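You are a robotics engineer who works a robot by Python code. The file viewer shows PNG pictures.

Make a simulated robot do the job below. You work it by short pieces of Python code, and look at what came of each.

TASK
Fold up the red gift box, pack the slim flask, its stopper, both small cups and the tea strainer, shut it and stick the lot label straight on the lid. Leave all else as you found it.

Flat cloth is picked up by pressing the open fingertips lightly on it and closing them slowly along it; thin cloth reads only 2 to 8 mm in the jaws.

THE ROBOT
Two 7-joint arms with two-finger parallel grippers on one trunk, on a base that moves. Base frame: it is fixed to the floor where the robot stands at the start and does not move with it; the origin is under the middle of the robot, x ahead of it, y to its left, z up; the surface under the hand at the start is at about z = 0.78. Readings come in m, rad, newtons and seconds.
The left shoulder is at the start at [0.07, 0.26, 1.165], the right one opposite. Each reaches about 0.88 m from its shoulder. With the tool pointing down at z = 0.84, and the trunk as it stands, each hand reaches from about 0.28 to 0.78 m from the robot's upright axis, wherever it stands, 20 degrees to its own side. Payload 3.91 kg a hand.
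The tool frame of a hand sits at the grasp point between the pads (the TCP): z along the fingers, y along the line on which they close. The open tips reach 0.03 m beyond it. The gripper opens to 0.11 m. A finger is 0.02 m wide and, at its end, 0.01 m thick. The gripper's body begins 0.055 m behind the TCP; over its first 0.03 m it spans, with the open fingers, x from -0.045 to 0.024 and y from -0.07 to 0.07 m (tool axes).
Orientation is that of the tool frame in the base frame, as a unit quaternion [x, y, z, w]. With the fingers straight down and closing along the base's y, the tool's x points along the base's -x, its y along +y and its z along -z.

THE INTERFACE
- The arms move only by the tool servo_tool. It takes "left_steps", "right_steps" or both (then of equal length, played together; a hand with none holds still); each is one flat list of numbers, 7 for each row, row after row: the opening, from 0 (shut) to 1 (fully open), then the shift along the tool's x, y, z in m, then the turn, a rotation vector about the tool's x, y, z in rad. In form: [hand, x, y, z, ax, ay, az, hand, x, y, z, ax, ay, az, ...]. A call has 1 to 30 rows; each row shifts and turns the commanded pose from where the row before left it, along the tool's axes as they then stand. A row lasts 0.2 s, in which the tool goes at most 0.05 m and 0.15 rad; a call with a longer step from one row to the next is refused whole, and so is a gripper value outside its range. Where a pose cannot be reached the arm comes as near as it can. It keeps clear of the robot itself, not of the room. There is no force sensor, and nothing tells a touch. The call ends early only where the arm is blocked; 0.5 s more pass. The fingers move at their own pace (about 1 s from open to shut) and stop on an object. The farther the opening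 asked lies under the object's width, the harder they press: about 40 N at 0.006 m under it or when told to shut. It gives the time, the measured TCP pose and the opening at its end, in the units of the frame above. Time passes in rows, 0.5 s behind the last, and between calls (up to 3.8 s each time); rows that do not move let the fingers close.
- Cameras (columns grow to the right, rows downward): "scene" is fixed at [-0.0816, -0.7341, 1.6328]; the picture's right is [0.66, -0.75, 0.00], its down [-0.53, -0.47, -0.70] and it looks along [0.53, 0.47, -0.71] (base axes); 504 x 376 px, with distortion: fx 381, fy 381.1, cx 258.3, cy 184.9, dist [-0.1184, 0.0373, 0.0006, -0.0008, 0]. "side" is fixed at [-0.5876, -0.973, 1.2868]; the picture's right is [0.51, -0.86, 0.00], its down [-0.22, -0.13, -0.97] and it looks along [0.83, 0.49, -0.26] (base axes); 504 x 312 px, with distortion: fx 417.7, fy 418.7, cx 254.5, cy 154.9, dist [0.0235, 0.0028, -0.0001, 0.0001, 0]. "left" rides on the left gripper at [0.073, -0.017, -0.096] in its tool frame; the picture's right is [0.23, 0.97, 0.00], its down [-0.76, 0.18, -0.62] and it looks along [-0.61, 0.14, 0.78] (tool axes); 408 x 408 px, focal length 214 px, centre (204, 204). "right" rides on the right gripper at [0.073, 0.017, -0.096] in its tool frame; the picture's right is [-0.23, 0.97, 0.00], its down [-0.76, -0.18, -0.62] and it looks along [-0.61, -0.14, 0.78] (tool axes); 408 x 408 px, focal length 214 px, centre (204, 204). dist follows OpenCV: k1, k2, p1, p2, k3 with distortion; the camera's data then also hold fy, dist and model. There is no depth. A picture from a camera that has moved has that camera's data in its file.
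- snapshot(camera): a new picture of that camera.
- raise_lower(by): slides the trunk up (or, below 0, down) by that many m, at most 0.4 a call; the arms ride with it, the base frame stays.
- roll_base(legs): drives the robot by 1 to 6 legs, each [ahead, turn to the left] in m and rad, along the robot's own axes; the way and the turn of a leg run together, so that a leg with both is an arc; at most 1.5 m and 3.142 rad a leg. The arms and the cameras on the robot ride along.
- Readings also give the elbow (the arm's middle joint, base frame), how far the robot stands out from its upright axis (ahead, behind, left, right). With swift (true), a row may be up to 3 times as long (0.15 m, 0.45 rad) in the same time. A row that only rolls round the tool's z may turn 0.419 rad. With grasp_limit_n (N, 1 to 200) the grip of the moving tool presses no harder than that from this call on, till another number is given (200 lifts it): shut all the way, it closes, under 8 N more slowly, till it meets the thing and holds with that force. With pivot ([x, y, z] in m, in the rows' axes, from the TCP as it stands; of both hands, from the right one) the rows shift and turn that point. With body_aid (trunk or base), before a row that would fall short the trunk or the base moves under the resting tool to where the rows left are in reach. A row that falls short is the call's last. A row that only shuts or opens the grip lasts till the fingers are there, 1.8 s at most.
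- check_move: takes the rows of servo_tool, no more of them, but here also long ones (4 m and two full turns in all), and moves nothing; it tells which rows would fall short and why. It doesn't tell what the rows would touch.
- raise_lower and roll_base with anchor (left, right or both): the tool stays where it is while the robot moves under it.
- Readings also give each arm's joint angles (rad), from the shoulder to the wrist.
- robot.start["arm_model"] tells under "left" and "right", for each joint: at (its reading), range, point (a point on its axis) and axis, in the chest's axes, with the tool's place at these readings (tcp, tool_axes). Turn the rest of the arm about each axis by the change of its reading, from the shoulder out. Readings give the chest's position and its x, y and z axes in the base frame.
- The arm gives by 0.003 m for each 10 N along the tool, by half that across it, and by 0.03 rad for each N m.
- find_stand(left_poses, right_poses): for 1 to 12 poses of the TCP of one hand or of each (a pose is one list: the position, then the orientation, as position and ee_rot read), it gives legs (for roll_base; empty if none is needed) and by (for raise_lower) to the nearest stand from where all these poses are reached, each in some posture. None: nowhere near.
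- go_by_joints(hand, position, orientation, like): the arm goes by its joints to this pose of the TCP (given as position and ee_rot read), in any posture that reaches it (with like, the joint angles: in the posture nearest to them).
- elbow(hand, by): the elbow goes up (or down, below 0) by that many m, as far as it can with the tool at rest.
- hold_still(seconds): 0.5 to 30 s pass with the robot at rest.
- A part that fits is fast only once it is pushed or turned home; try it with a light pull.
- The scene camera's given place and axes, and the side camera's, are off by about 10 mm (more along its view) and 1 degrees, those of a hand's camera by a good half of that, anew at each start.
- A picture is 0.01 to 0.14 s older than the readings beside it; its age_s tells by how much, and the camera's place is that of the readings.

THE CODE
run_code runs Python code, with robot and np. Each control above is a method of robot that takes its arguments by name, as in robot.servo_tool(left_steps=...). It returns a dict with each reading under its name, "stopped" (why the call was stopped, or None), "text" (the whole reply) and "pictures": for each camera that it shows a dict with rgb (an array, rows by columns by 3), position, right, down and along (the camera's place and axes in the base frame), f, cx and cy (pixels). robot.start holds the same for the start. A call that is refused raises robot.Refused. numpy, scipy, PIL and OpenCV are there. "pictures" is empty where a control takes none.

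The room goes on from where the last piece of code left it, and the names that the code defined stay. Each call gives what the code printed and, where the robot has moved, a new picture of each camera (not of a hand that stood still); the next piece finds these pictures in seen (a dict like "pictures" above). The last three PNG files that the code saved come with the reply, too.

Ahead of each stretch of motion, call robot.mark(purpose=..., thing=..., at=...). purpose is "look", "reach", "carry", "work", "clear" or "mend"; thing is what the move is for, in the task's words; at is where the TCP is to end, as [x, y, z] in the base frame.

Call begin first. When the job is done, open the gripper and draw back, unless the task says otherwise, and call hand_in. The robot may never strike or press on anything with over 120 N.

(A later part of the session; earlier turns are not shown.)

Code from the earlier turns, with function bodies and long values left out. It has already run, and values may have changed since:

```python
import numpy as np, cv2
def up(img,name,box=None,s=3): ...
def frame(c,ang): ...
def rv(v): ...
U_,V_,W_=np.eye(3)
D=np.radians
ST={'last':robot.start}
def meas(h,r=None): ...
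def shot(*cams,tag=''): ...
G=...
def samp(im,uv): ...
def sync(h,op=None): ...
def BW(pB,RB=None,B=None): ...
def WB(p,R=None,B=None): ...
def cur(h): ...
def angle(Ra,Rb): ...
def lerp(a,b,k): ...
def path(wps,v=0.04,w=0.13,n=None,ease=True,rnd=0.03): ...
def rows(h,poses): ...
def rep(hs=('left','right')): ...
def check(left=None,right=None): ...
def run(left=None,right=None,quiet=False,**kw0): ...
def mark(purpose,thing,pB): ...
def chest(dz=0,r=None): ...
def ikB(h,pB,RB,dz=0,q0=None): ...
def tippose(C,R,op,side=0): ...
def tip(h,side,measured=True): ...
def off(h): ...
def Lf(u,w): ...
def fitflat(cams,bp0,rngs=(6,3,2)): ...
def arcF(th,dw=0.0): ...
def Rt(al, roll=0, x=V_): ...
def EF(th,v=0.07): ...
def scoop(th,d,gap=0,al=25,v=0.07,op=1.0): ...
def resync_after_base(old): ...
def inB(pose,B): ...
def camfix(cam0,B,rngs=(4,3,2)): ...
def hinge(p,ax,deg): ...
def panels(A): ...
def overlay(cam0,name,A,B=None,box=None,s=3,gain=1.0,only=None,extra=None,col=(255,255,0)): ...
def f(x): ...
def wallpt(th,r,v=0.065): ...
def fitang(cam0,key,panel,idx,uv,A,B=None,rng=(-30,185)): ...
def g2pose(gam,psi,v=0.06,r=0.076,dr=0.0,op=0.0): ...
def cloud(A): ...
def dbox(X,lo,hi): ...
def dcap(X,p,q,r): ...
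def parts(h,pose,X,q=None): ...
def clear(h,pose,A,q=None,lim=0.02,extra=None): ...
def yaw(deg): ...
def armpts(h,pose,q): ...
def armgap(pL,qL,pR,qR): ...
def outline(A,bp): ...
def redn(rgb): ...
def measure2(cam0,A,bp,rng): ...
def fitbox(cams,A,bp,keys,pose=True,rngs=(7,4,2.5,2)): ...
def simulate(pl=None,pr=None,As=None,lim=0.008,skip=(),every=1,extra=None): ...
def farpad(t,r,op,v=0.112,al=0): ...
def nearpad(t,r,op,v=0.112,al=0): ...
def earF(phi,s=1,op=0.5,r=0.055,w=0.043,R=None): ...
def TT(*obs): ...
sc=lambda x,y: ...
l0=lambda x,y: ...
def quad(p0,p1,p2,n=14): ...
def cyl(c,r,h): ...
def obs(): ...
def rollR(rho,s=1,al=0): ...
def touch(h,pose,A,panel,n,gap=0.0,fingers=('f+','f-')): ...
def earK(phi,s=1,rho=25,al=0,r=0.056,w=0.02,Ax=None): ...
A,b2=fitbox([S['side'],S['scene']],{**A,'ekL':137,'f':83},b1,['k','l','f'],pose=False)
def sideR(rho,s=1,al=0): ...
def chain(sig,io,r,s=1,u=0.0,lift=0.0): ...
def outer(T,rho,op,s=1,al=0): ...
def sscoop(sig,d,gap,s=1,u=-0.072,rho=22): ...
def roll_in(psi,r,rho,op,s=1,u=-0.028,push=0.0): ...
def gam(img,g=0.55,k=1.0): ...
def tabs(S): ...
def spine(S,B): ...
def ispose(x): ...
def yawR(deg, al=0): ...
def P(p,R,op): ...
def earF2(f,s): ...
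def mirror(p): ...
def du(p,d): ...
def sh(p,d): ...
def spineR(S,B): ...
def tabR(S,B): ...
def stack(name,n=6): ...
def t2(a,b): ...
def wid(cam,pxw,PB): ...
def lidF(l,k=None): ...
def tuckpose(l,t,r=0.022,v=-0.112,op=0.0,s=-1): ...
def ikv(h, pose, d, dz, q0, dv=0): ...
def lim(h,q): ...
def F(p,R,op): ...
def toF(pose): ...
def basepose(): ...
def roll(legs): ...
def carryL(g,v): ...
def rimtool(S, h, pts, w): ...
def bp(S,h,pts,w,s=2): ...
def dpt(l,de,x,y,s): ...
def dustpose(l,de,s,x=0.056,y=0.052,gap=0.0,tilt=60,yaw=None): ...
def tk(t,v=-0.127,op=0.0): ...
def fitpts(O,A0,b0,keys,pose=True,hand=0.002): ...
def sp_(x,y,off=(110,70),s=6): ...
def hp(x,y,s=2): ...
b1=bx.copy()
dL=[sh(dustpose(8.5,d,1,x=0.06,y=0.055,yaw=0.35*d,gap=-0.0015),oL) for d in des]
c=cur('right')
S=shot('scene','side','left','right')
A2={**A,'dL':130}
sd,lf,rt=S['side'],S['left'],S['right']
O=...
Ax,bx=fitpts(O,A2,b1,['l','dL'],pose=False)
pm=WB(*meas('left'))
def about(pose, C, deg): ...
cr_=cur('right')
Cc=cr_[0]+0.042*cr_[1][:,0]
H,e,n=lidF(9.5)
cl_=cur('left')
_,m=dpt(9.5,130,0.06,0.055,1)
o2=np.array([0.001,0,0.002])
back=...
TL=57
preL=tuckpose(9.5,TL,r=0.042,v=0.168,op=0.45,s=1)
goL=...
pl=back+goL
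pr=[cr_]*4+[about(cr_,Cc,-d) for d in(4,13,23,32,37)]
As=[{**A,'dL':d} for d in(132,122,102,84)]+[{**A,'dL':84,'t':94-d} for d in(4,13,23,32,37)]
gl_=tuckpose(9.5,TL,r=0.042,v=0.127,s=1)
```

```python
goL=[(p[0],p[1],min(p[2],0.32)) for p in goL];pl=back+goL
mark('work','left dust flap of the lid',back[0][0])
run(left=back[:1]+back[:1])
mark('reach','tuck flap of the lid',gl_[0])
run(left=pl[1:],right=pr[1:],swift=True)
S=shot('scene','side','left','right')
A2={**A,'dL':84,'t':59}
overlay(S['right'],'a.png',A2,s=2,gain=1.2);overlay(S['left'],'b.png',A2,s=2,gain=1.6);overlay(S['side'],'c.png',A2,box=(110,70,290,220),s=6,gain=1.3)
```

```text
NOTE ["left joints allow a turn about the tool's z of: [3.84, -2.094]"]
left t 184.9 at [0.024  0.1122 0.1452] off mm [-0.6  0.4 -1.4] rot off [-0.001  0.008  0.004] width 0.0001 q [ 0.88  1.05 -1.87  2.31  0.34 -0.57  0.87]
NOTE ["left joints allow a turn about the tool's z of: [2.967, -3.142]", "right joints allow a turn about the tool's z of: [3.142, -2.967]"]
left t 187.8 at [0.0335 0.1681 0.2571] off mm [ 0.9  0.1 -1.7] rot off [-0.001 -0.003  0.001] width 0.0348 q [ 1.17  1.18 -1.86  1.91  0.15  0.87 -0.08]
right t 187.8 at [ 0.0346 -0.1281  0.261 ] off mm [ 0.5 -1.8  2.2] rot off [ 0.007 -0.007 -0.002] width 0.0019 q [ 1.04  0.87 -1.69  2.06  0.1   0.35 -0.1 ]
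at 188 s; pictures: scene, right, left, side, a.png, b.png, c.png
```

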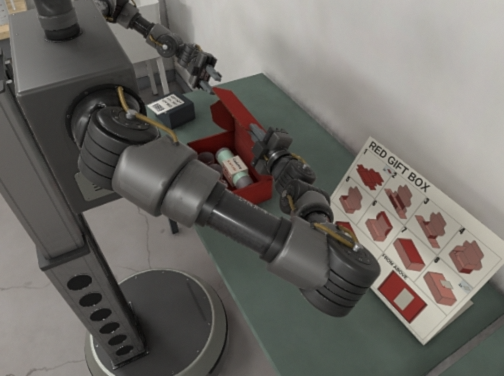

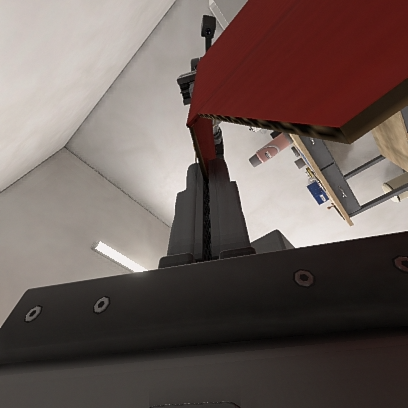

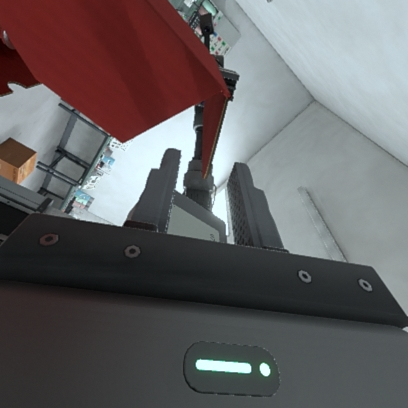

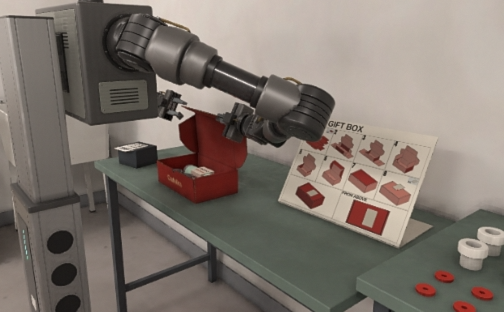

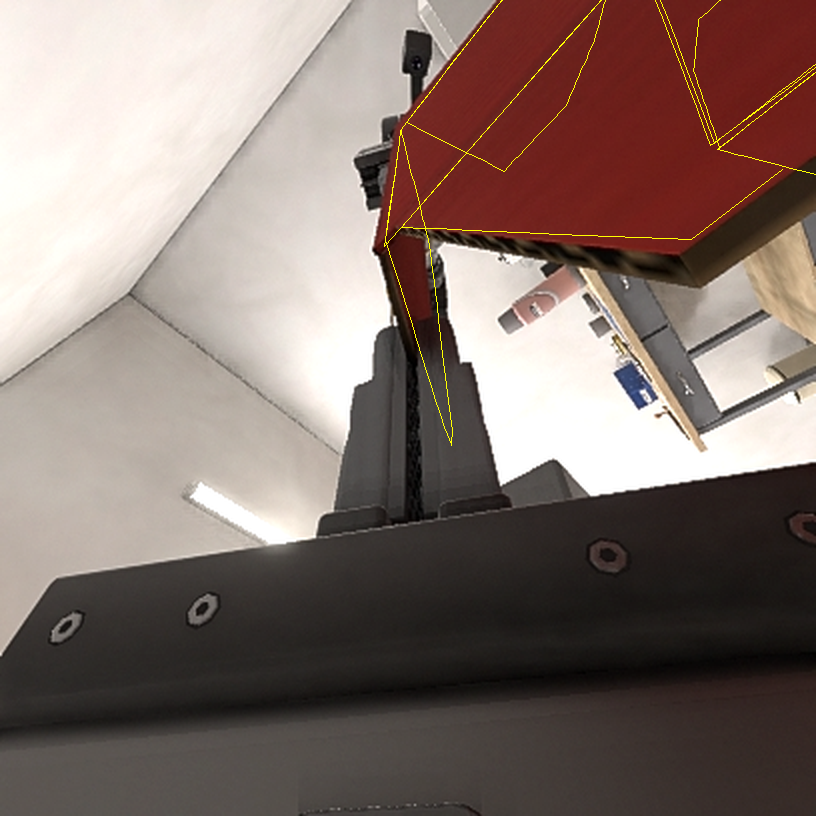

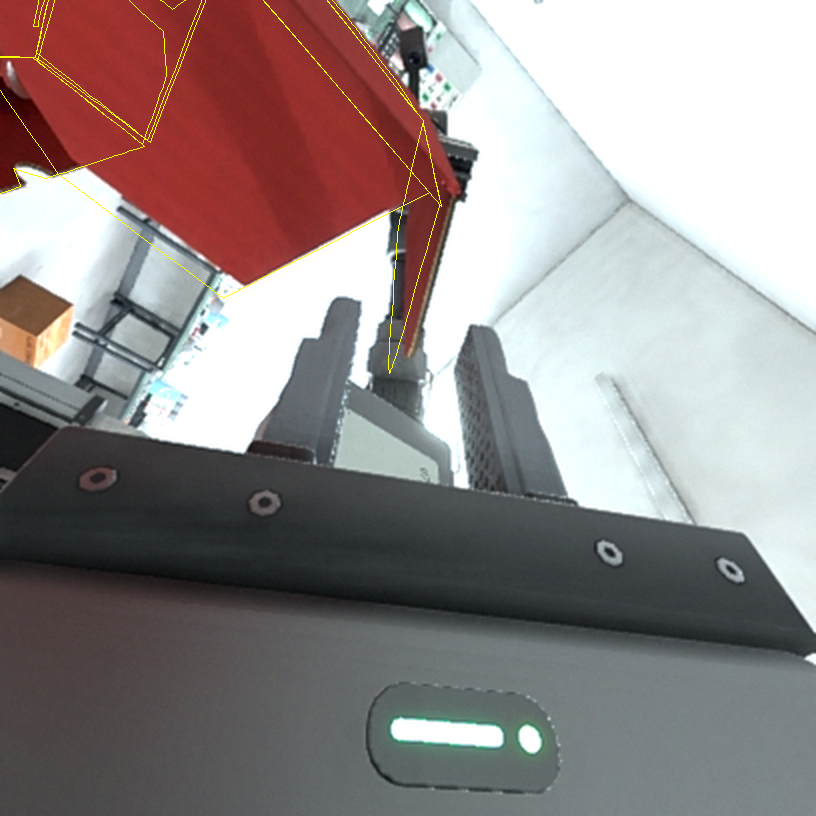

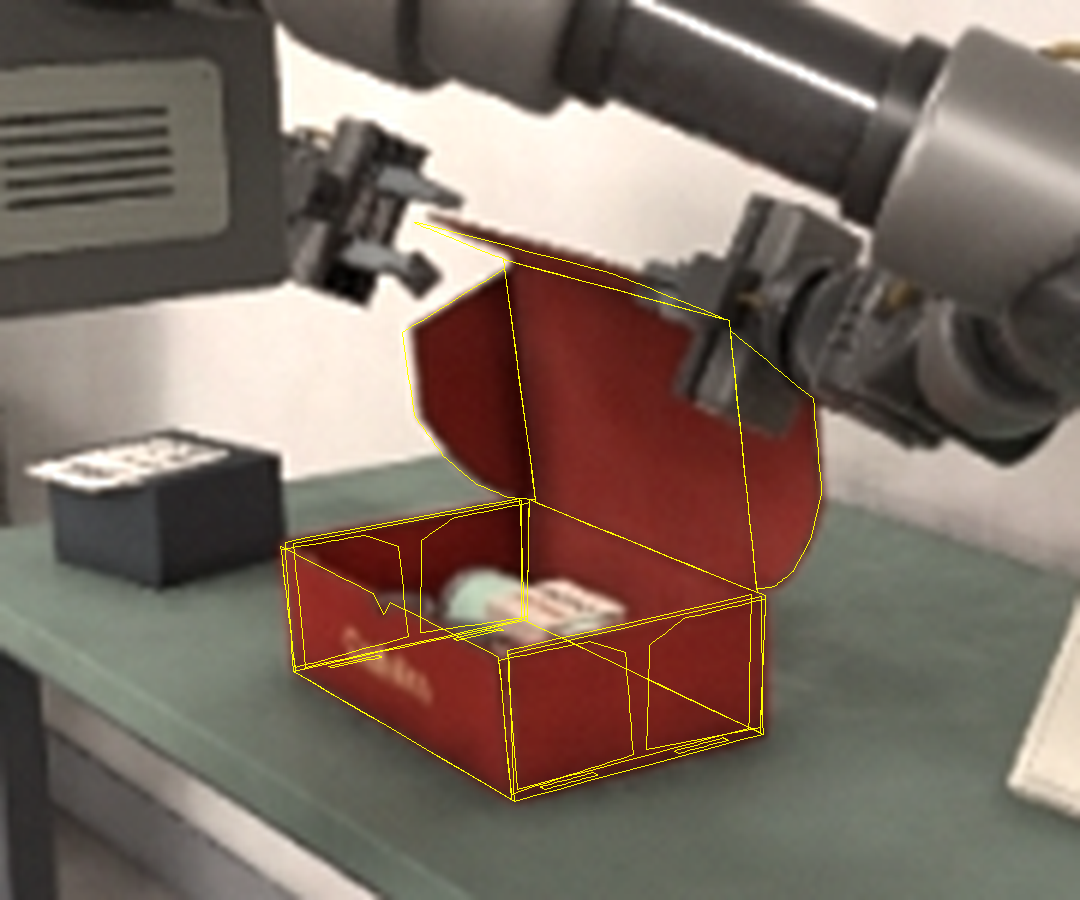

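```python
sd,lf,rt=S['side'],S['left'],S['right']
base_pts=lambda sd,dx=0,dy=0:[(sd,'f',5,sp_(275+dx,546+dy)),(sd,'base',1,sp_(288+dx,665+dy)),(sd,'base',0,sp_(515+dx,797+dy)),(sd,'base',3,sp_(768+dx,735+dy)),(sd,'k',1,sp_(767+dx,597+dy))]
O=base_pts(sd,2,0)+[(sd,'dL',5,sp_(411,328)),(sd,'dL',(4,5),sp_(419,400)),(lf,'l',2,hp(457,197)),(lf,'dL',5,hp(243,287)),(lf,'dL',(4,5),hp(120,193)),(lf,'t',(6,7),hp(430,300)),(lf,'f',3,hp(16,170)),(lf,'l',(0,1),hp(340,2)),
   (rt,'l',1,hp(378,248)),(rt,'l',2,hp(400,125)),(rt,'dR',5,hp(688,270)),(rt,'t',(0,1),hp(410,350)),(rt,'l',(2,3),hp(497,2))]
Ax,bx=fitpts(O,A2,b1,['f','k','l','t','dL','dR']);Bx=frame(bx[:3],bx[3])
overlay(S['left'],'b.png',Ax,B=Bx,s=2,gain=1.6)
```

```text
fit at [-0.0289 -0.0072] turn -1.81 {'f': 83.5, 'k': 87.5, 'l': 7.7, 't': 56.8, 'dL': 88.6, 'dR': 0.7} res [[0.1, 0.1], [1.2, 0.7], [0.0, 0.3], [-0.7, -0.4], [-0.4, -0.4], [-0.1, 0.5], [-0.1], [0.4, -0.0], [-0.2, 0.0], [0.1], [0.5], [0.1, 0.0], [-0.8], [0.3, -0.3], [-0.5, 0.7], [0.0, -0.0], [-0.4], [0.0]]
   left hand is off its reading by mm [-1.6 -0.5 -2. ]
   right hand is off its reading by mm [ 1.7  0.6 -1. ]
at 188 s; pictures: b.png
```

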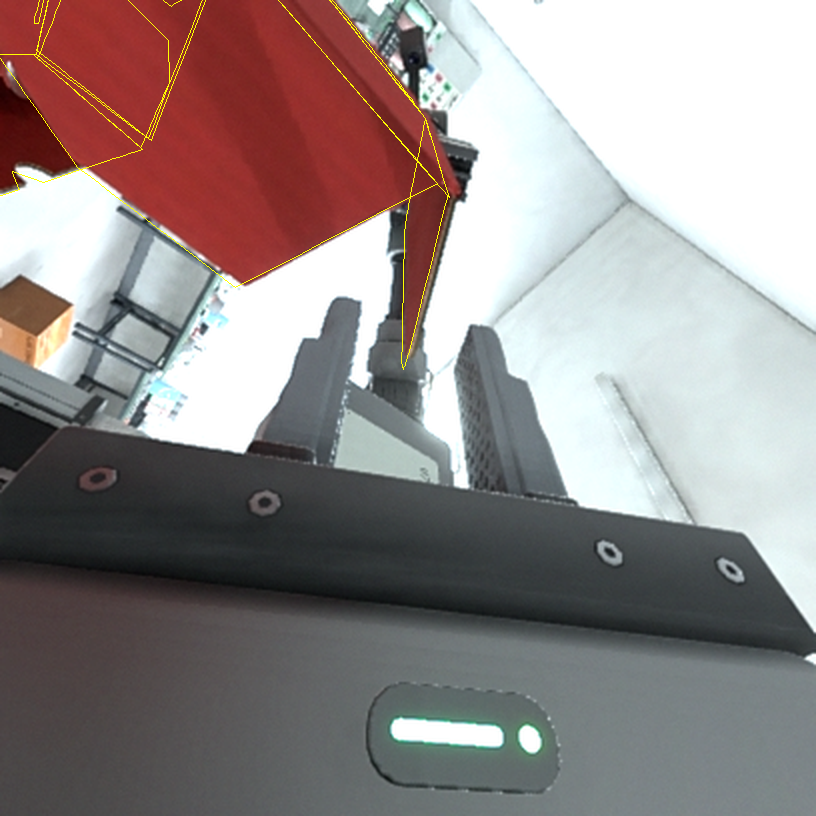

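```python
b1=bx.copy();B0=frame(b1[:3],b1[3]);A.update(f=85,k=87.5,l=7.7,t=57,dL=88.6,dR=0)
oL=np.array([0.0007,0.0004,0.0037]);oR=np.array([-0.002,0.001,0.002])
gl_=sh(tuckpose(7.7,57,r=0.042,v=0.127,s=1),oL)
cr_=cur('right')
def dpR(l,de,gap=-0.0015,x=0.105,y=0.054,yaw=None): return sh(dustpose(l,de,-1,x=x,y=y,gap=gap,yaw=0.15*de if yaw is None else yaw),oR)
preD=dpR(7.7,0,gap=0.012)
o1=P(cr_[0],cr_[1],0.2)
wp=[o1,P(cr_[0]+[0.004,-0.04,0.006],cr_[1],0.2),P([0.085,-0.205,0.275],lerp(cr_,preD,0.45)[1],0.1),P([0.112,-0.212,0.245],lerp(cr_,preD,0.8)[1],0),preD]
pr=path(wp,v=0.04,w=0.17,rnd=0.02)
simulate([gl_]*len(pr),pr,A,lim=0.010,extra=obs(),skip=(('f+','t'),('f-','t')));r=check([gl_],pr);assert 'every row' in r['text']
```

```text
0 gap 0.365  l [0.034 0.127 0.263] [] r [ 0.034 -0.143  0.261] []
1 gap 0.390  l [0.034 0.127 0.263] [] r [ 0.041 -0.169  0.266] []
2 gap 0.401  l [0.034 0.127 0.263] [] r [ 0.055 -0.181  0.269] []
3 gap 0.411  l [0.034 0.127 0.263] [] r [ 0.069 -0.192  0.272] []
4 gap 0.422  l [0.034 0.127 0.263] [] r [ 0.082 -0.202  0.273] []
5 gap 0.426  l [0.034 0.127 0.263] [] r [ 0.093 -0.207  0.266] []
6 gap 0.428  l [0.034 0.127 0.263] [] r [ 0.103 -0.21   0.255] []
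7 gap 0.428  l [0.034 0.127 0.263] [] r [ 0.109 -0.211  0.24 ] []
8 gap 0.420  l [0.034 0.127 0.263] [] r [ 0.101 -0.207  0.212] []
9 gap 0.416  l [0.034 0.127 0.263] [] r [ 0.096 -0.204  0.196] [(6, 'f+', 'dR')]
CHECK: every row is in reach
at 188 s; pictures: scene, side
```

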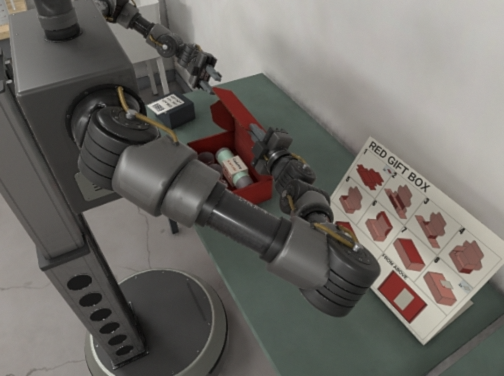

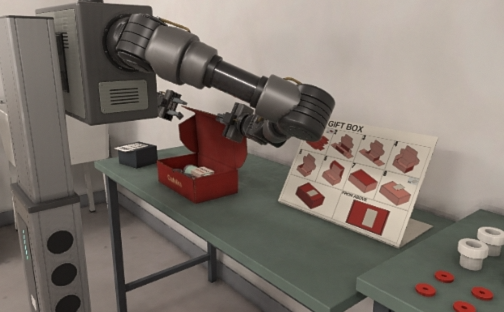

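```python
g=(gl_[0],gl_[1],0.2)
mark('reach','tuck flap of the lid',gl_[0])
run(left=[lerp(cur('left'),g,0.5),g,gl_])
w=ST['last']['left_width'];assert 0.0008<w<0.006,w
mark('reach','right dust flap of the lid',preD[0])
run(left=[gl_,gl_,sh(gl_,[0,0,-0.0025])],right=[o1]+pr,swift=True)
S=shot('scene','side','left','right')
overlay(S['right'],'a.png',A,s=2,gain=1.2);overlay(S['left'],'b.png',A,s=2,gain=1.6);overlay(S['side'],'c.png',A,box=(110,70,290,220),s=6,gain=1.3)
```

```text
NOTE ["left joints allow a turn about the tool's z of: [2.967, -3.142]"]
left t 190.1 at [0.035  0.1271 0.2615] off mm [ 1.1 -0.3 -1.8] rot off [-0.002 -0.001  0.002] width 0.0019 q [ 1.16  1.11 -1.83  1.95  0.14  0.76 -0.06]
NOTE ["left joints allow a turn about the tool's z of: [2.967, -3.142]", "right joints allow a turn about the tool's z of: [2.094, -4.189]"]
left t 193.2 at [0.0352 0.127  0.261 ] off mm [ 1.3 -0.4  0.2] rot off [-0.003 -0.005  0.003] width 0.0026 q [ 1.16  1.11 -1.83  1.95  0.14  0.76 -0.07]
right t 193.2 at [ 0.0977 -0.2046  0.1953] off mm [ 1.4 -0.3 -0.8] rot off [ 0.003  0.005 -0.002] width 0.0 q [ 1.26  0.91 -1.7   1.9  -0.41  0.32  1.  ]
at 193 s; pictures: scene, right, left, side, a.png, b.png, c.png
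```

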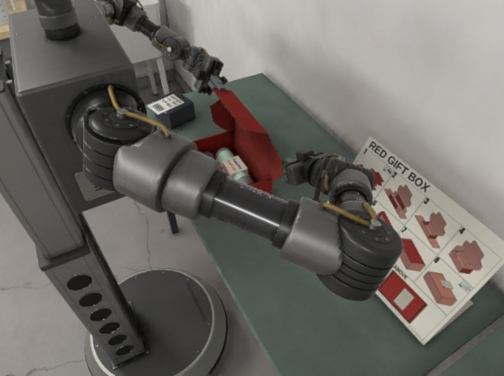

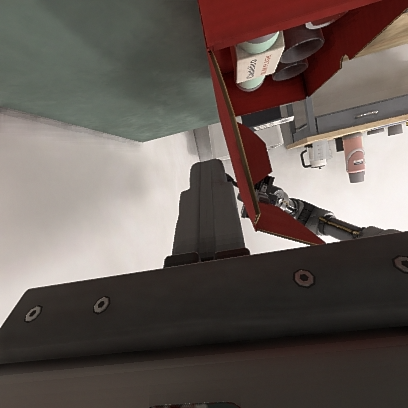

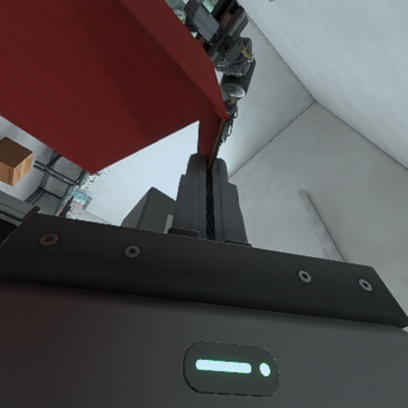

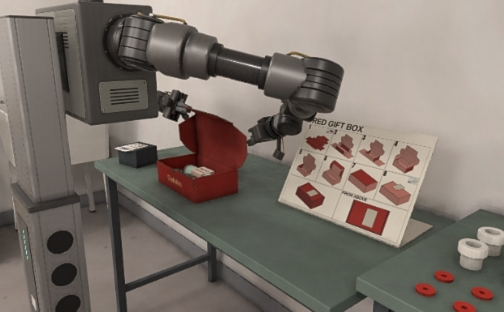

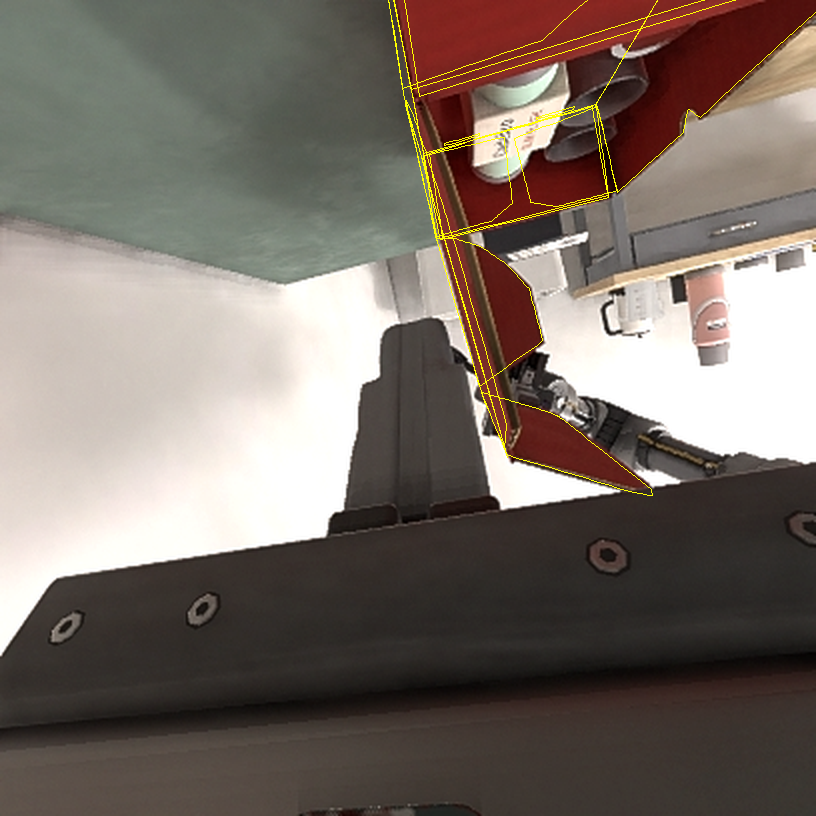

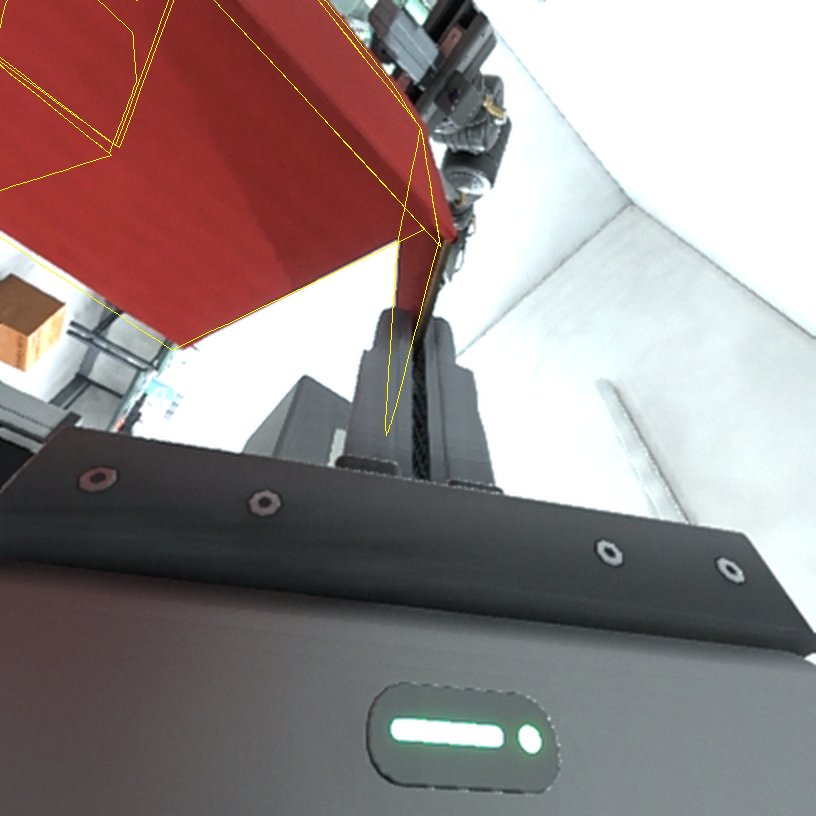

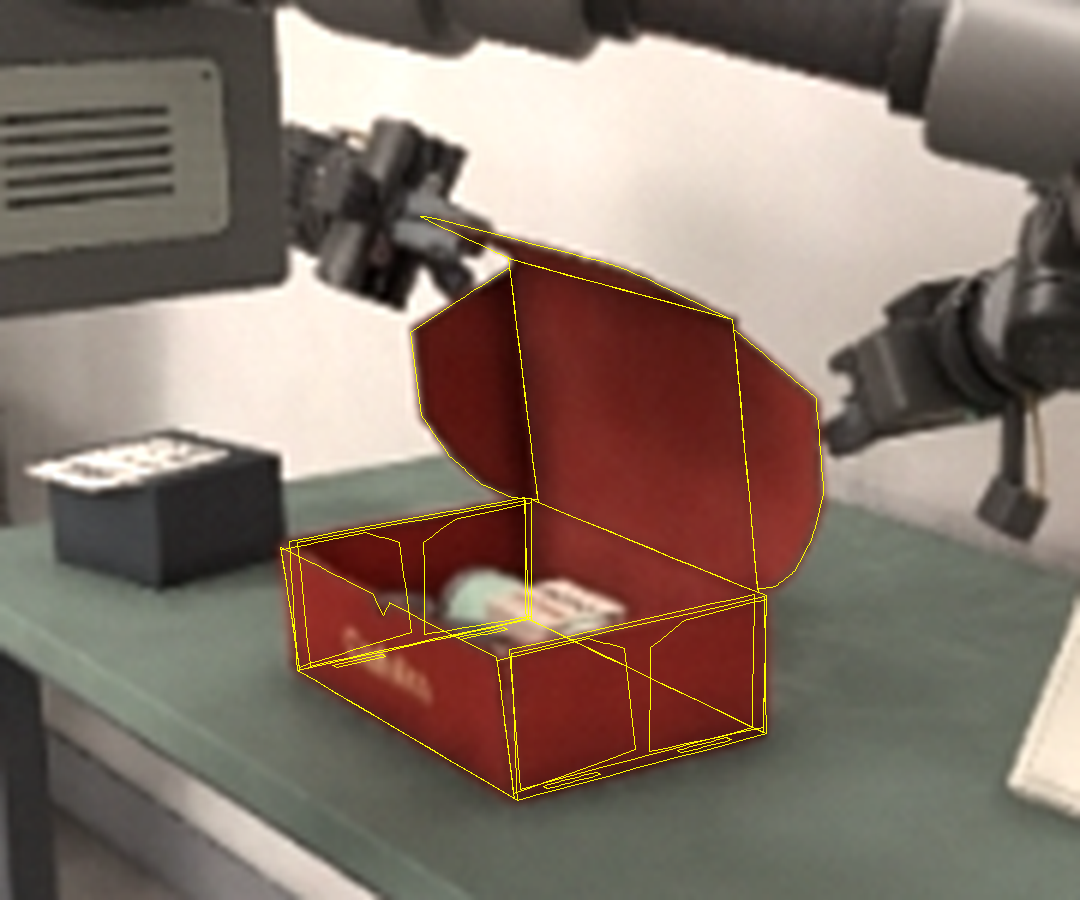

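```python
des=[6,22,40,58,76,88,93]
pr=[dpR(7.7,d) for d in des]
simulate(None,pr,[{**A,'dR':d} for d in des],lim=0.010,extra=obs());r=check(None,pr);assert 'every row' in r['text']
mark('work','right dust flap of the lid',pr[-1][0])
run(right=pr)
S=shot('scene','side','left','right');rep()
A2={**A,'dR':93}
overlay(S['right'],'a.png',A2,s=2,gain=1.2);overlay(S['left'],'b.png',A2,s=2,gain=1.6);overlay(S['side'],'c.png',A2,box=(110,70,290,220),s=6,gain=1.3)
```

```text
0 gap 0.415  r [ 0.077 -0.204  0.194] [(-2, 'f+', 'dR'), (7, 'f-', 'dR')]
1 gap 0.409  r [ 0.061 -0.201  0.193] [(-2, 'f+', 'dR'), (7, 'f-', 'dR')]
2 gap 0.399  r [ 0.045 -0.193  0.192] [(-1, 'f+', 'dR'), (5, 'f-', 'dR')]
3 gap 0.385  r [ 0.032 -0.18   0.191] [(-1, 'f+', 'dR'), (4, 'f-', 'dR')]
4 gap 0.368  r [ 0.024 -0.165  0.19 ] [(-1, 'f+', 'dR'), (2, 'f-', 'dR')]
5 gap 0.356  r [ 0.022 -0.154  0.19 ] [(-1, 'f+', 'dR'), (1, 'f-', 'dR')]
6 gap 0.350  r [ 0.021 -0.149  0.19 ] [(-1, 'f+', 'dR'), (1, 'f-', 'dR')]
CHECK: every row is in reach
NOTE ["right joints allow a turn about the tool's z of: [1.92, -4.014]"]
right t 195.1 at [ 0.0229 -0.1488  0.1894] off mm [ 1.8  0.5 -0.5] rot off [ 0.004 -0.001  0.001] width 0.0 q [ 1.09  0.89 -1.71  2.25 -0.22 -0.27  1.08]
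left t 195.1 at [0.0339 0.1275 0.2596] off mm [ 0.   0.1 -1.2] rot off [-0.004 -0.008 -0.008] width 0.0022 q [ 1.16  1.11 -1.83  1.94  0.14  0.78 -0.07]
right t 195.1 at [ 0.0229 -0.1488  0.1894] off mm [ 1.8  0.5 -0.5] rot off [ 0.004 -0.001  0.001] width 0.0 q [ 1.09  0.89 -1.71  2.25 -0.22 -0.27  1.08]
at 195 s; pictures: scene, right, side, a.png, b.png, c.png
```

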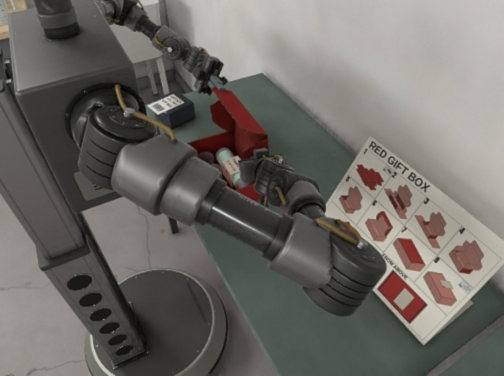

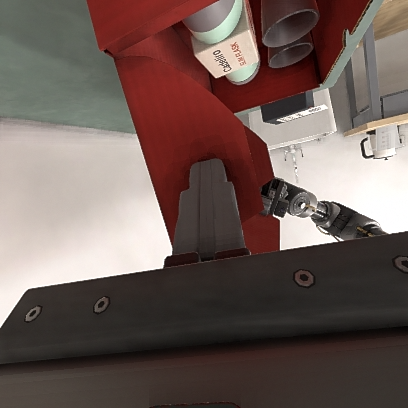

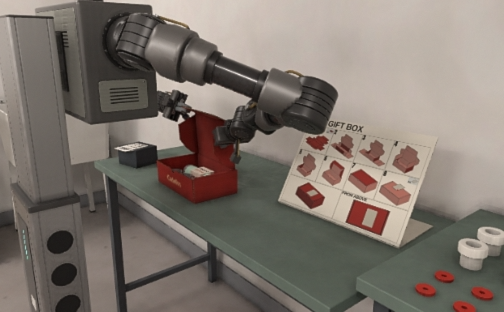

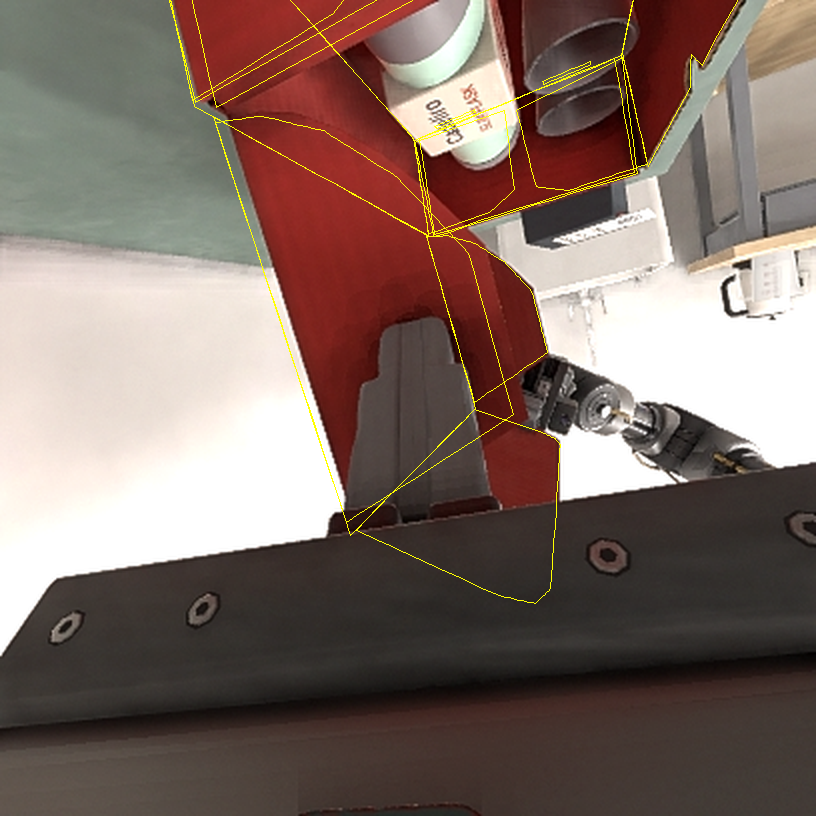

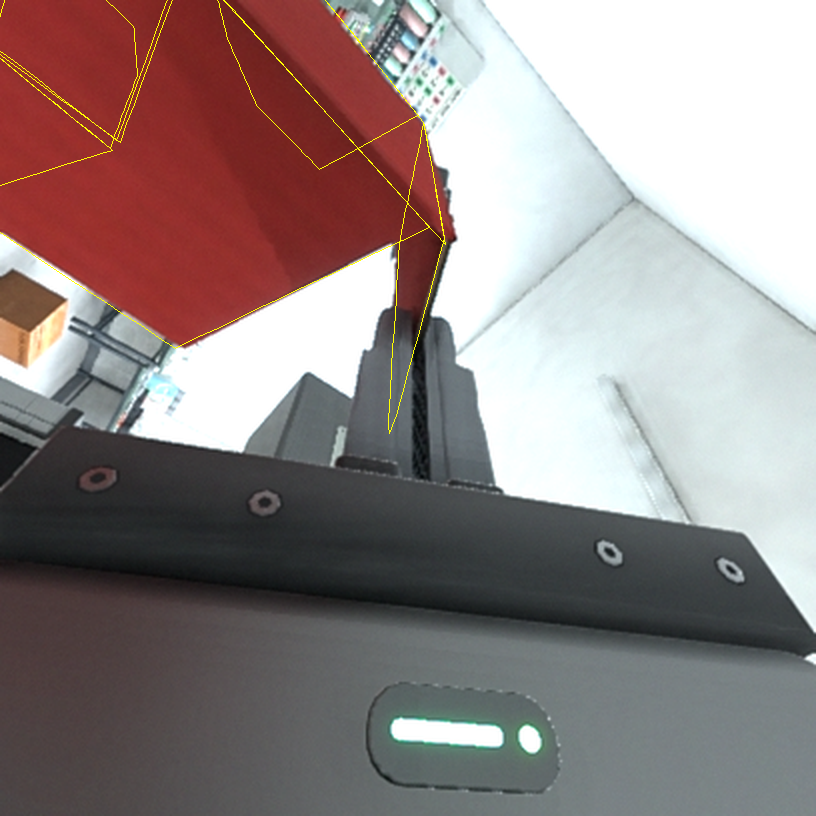

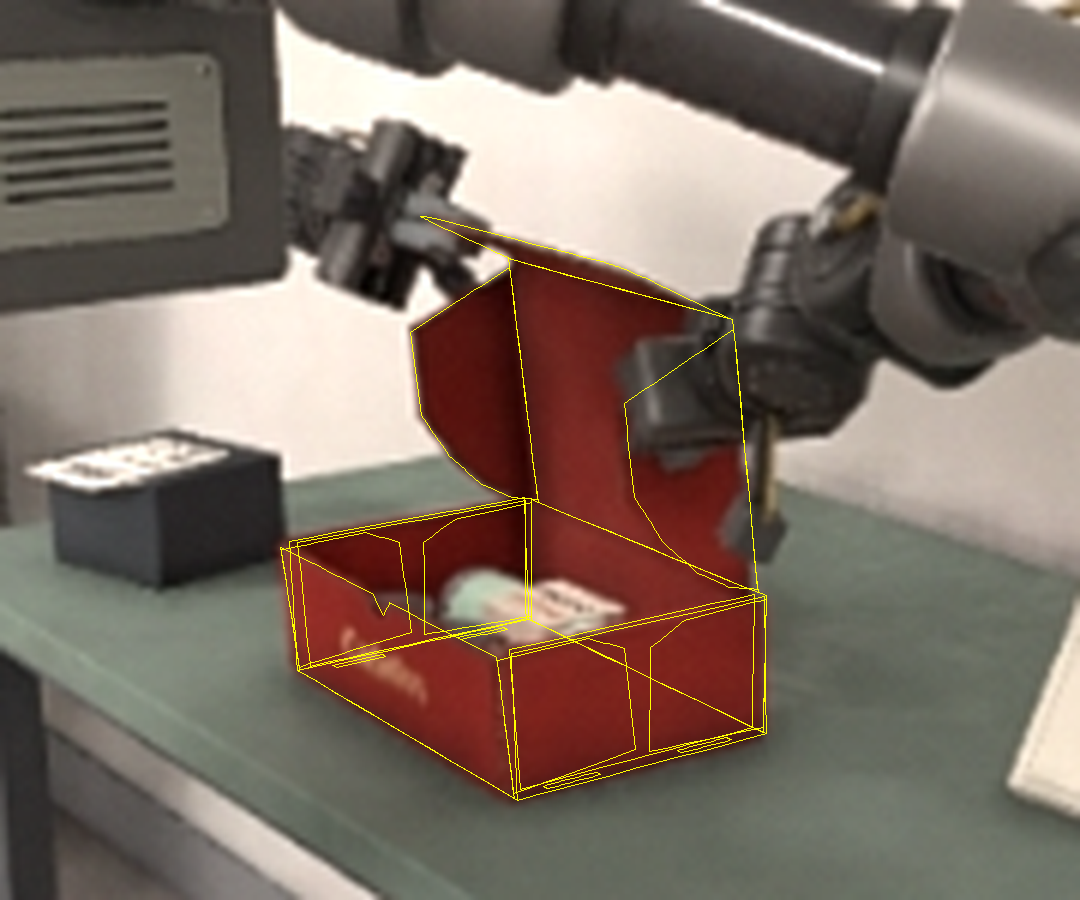

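```python
H,e,n=lidF(7.7);cl_=cur('left');cr_=cur('right')
dl=[3,10,18,26,33,39,42]
pl=[about(cl_,H+[0.001,0,0.002],d) for d in dl]
C0=dpt(7.7,93,0.105,0.054,-1)[0]
pr=[sh(cr_,dpt(7.7+d,93,0.105,0.054,-1)[0]-C0) for d in dl]
As=[{**A,'dR':93,'l':7.7+d} for d in dl]
simulate(pl,pr,As,lim=0.012,extra=obs(),skip=(('f+','t'),('f-','t')));r=check(pl,pr);assert 'every row' in r['text']
mark('work','lid of the gift box',pl[-1][0])
run(left=pl,right=pr)
S=shot('scene','side','left','right')
A2=As[-1]
overlay(S['right'],'a.png',A2,s=2,gain=1.2);overlay(S['left'],'b.png',A2,s=2,gain=1.6);overlay(S['side'],'c.png',A2,box=(110,70,290,220),s=6,gain=1.3)
```

```text
0 gap 0.350  l [0.025 0.127 0.258] [] r [ 0.016 -0.149  0.186] [(-1, 'f+', 'dR'), (1, 'f-', 'dR')]
1 gap 0.350  l [0.004 0.127 0.249] [] r [ 0.005 -0.149  0.177] [(-1, 'f+', 'dR'), (1, 'f-', 'dR')]
2 gap 0.349  l [-0.018  0.127  0.236] [] r [-0.007 -0.149  0.165] [(0, 'f+', 'dR'), (2, 'f-', 'dR')]
3 gap 0.349  l [-0.039  0.127  0.22 ] [] r [-0.016 -0.149  0.152] [(0, 'f+', 'dR'), (2, 'f-', 'dR')]
4 gap 0.349  l [-0.054  0.127  0.204] [] r [-0.023 -0.149  0.139] [(0, 'f+', 'dR'), (2, 'f-', 'dR')]
5 gap 0.348  l [-0.066  0.127  0.189] [] r [-0.028 -0.149  0.128] [(0, 'f+', 'dR'), (2, 'f-', 'dR')]
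6 gap 0.348  l [-0.071  0.127  0.181] [] r [-0.029 -0.149  0.122] [(0, 'f+', 'dR'), (2, 'f-', 'dR')]
CHECK: every row is in reach
NOTE ["left joints allow a turn about the tool's z of: [1.92, -4.189]", "right joints allow a turn about the tool's z of: [2.094, -3.84]"]
left t 197.0 at [-0.0732  0.1276  0.1828] off mm [-1.8  0.2  2.3] rot off [-0.009 -0.006  0.   ] width 0.0027 q [ 0.99  1.14 -2.04  2.03  0.23  0.73 -1.11]
right t 197.0 at [-0.0297 -0.1495  0.1215] off mm [-0.4 -0.3 -0.5] rot off [ 0.006 -0.002 -0.001] width 0.0 q [ 0.88  0.88 -1.78  2.22 -0.04 -0.31  0.83]
at 197 s; pictures: scene, right, left, side, a.png, b.png, c.png
```

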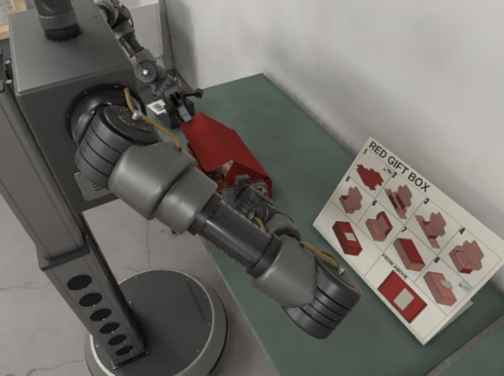

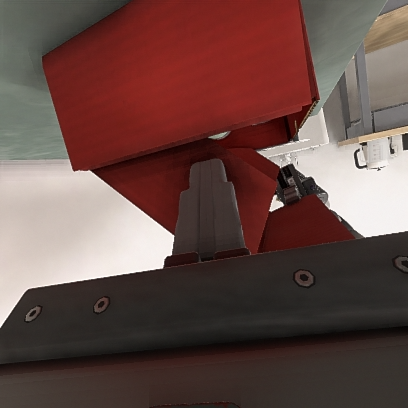

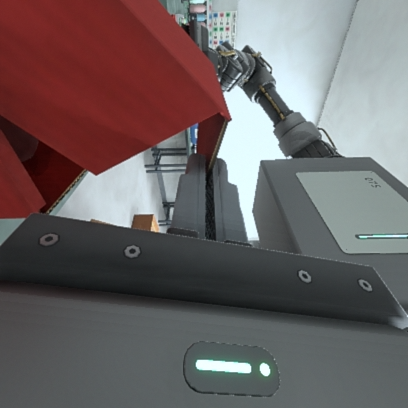

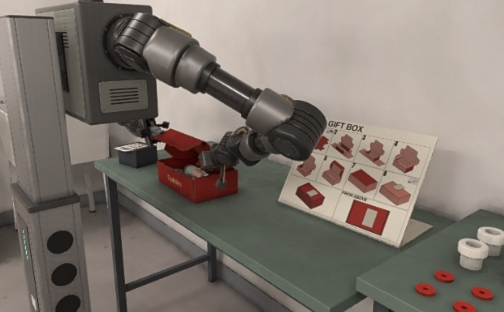

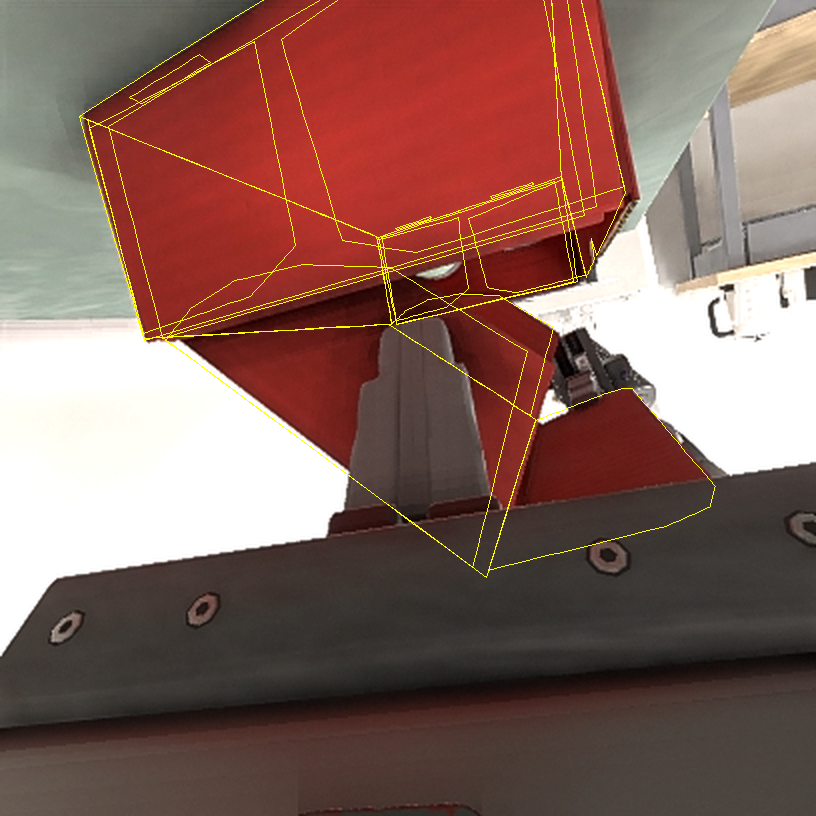

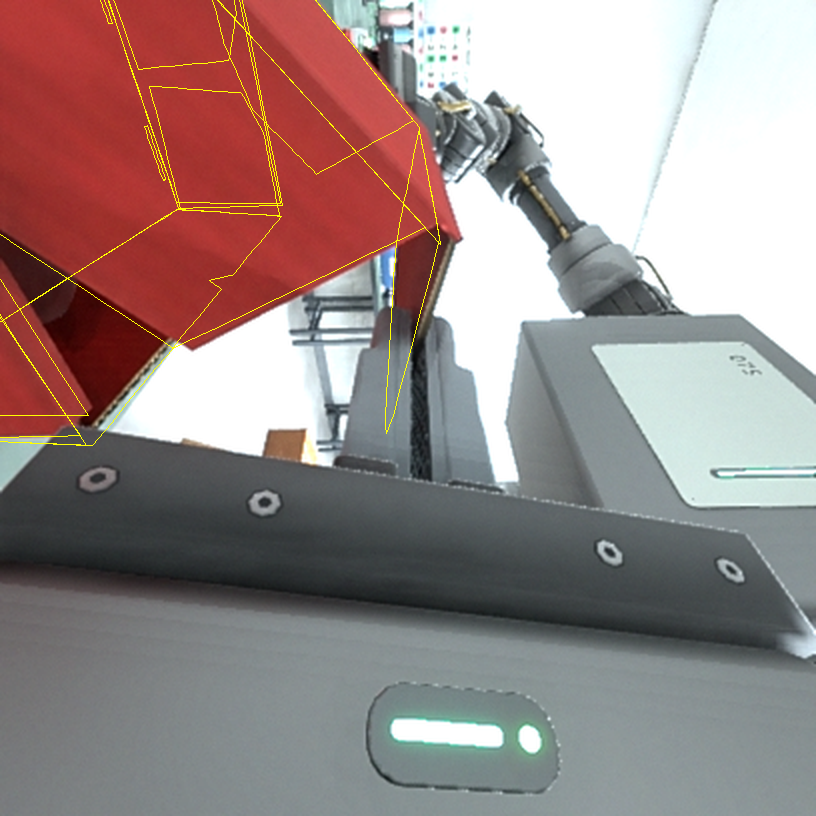

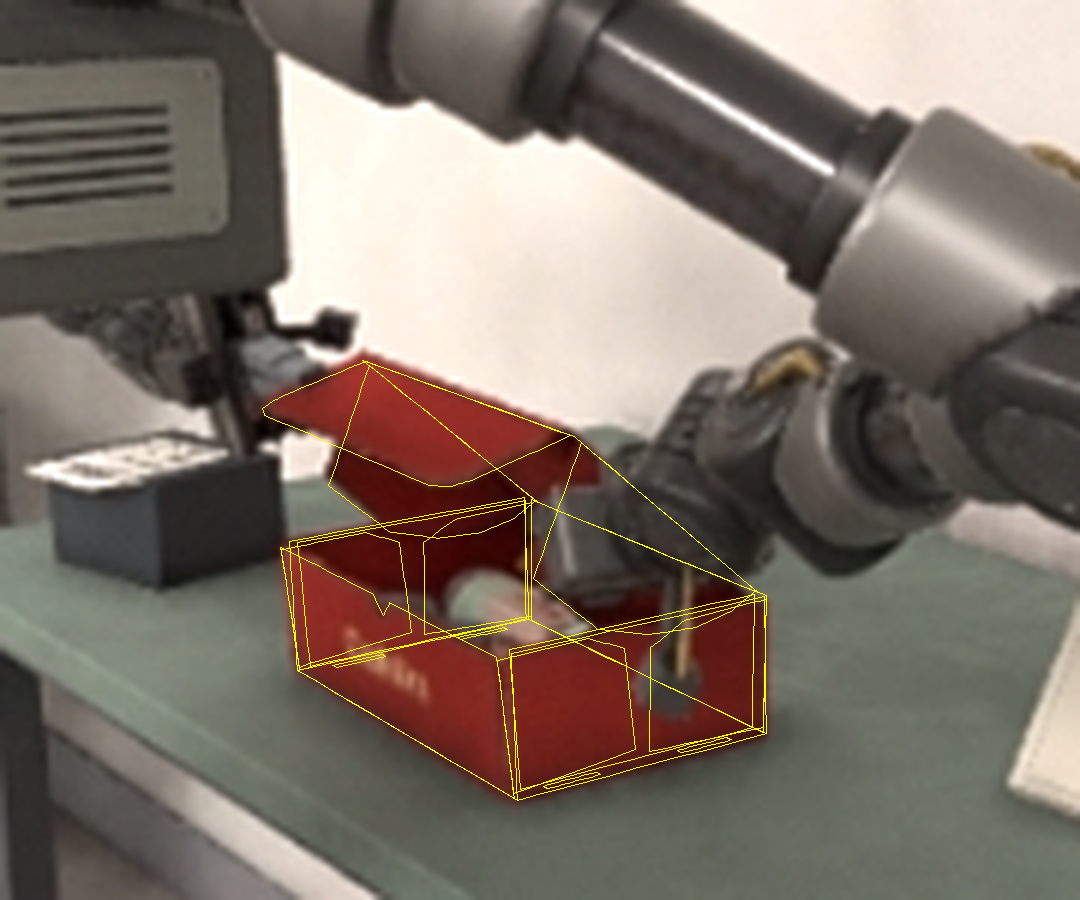

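```python
sd,lf,rt=S['side'],S['left'],S['right']
O=base_pts(sd,2,0)+[(sd,'l',2,sp_(364,354)),(sd,'l',1,sp_(575,431)),(sd,'t',(3,4),sp_(400,470)),(sd,'dL',5,sp_(325,474)),
   (lf,'l',2,hp(458,238)),(lf,'dL',5,hp(192,350)),(lf,'f',(4,5),hp(100,420)),(lf,'f',(4,5),hp(165,347)),(lf,'t',(6,7),hp(432,315)),(lf,'l',(0,1),hp(325,2)),
   (rt,'base',3,hp(85,113)),(rt,'sR',2,hp(146,340)),(rt,'f',1,hp(636,200)),(rt,'l',(0,1),hp(345,468)),(rt,'dR',5,hp(555,360)),(rt,'dL',5,hp(558,330)),(rt,'t',(6,7),hp(590,398)),(rt,'t',(3,4),hp(675,437)),(rt,'f',3,hp(592,245))]
Ax,bx=fitpts(O,A2,b1,['f','k','l','t','dL','dR']);Bx=frame(bx[:3],bx[3])
overlay(S['right'],'a.png',Ax,B=Bx,s=2,gain=1.2);up(gam(S['side']['rgb'],0.6),'c.png',box=(145,120,245,205),s=11)
```

```text
fit at [-0.0281 -0.0086] turn -2.55 {'f': 86.2, 'k': 90.8, 'l': 45.2, 't': 59.2, 'dL': 87.2, 'dR': 94.5} res [[1.7, -0.3], [1.9, 0.5], [-0.1, 0.3], [-0.4, -0.2], [-1.3, -0.0], [-0.1, 0.1], [-0.7, 0.1], [0.1], [0.1, 0.8], [0.2, -0.0], [-0.4, -0.2], [0.4], [0.2], [0.1], [-1.3], [-0.9, -0.1], [1.3, 0.4], [-0.3, -0.3], [0.7], [-0.7, 0.8], [0.2, 1.3], [2.6], [-1.0], [-0.1, -1.5]]
   left hand is off its reading by mm [-0.6  0.4 -1.6]
   right hand is off its reading by mm [ 3.1 -1.4 -1.6]
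at 197 s; pictures: a.png, c.png
```

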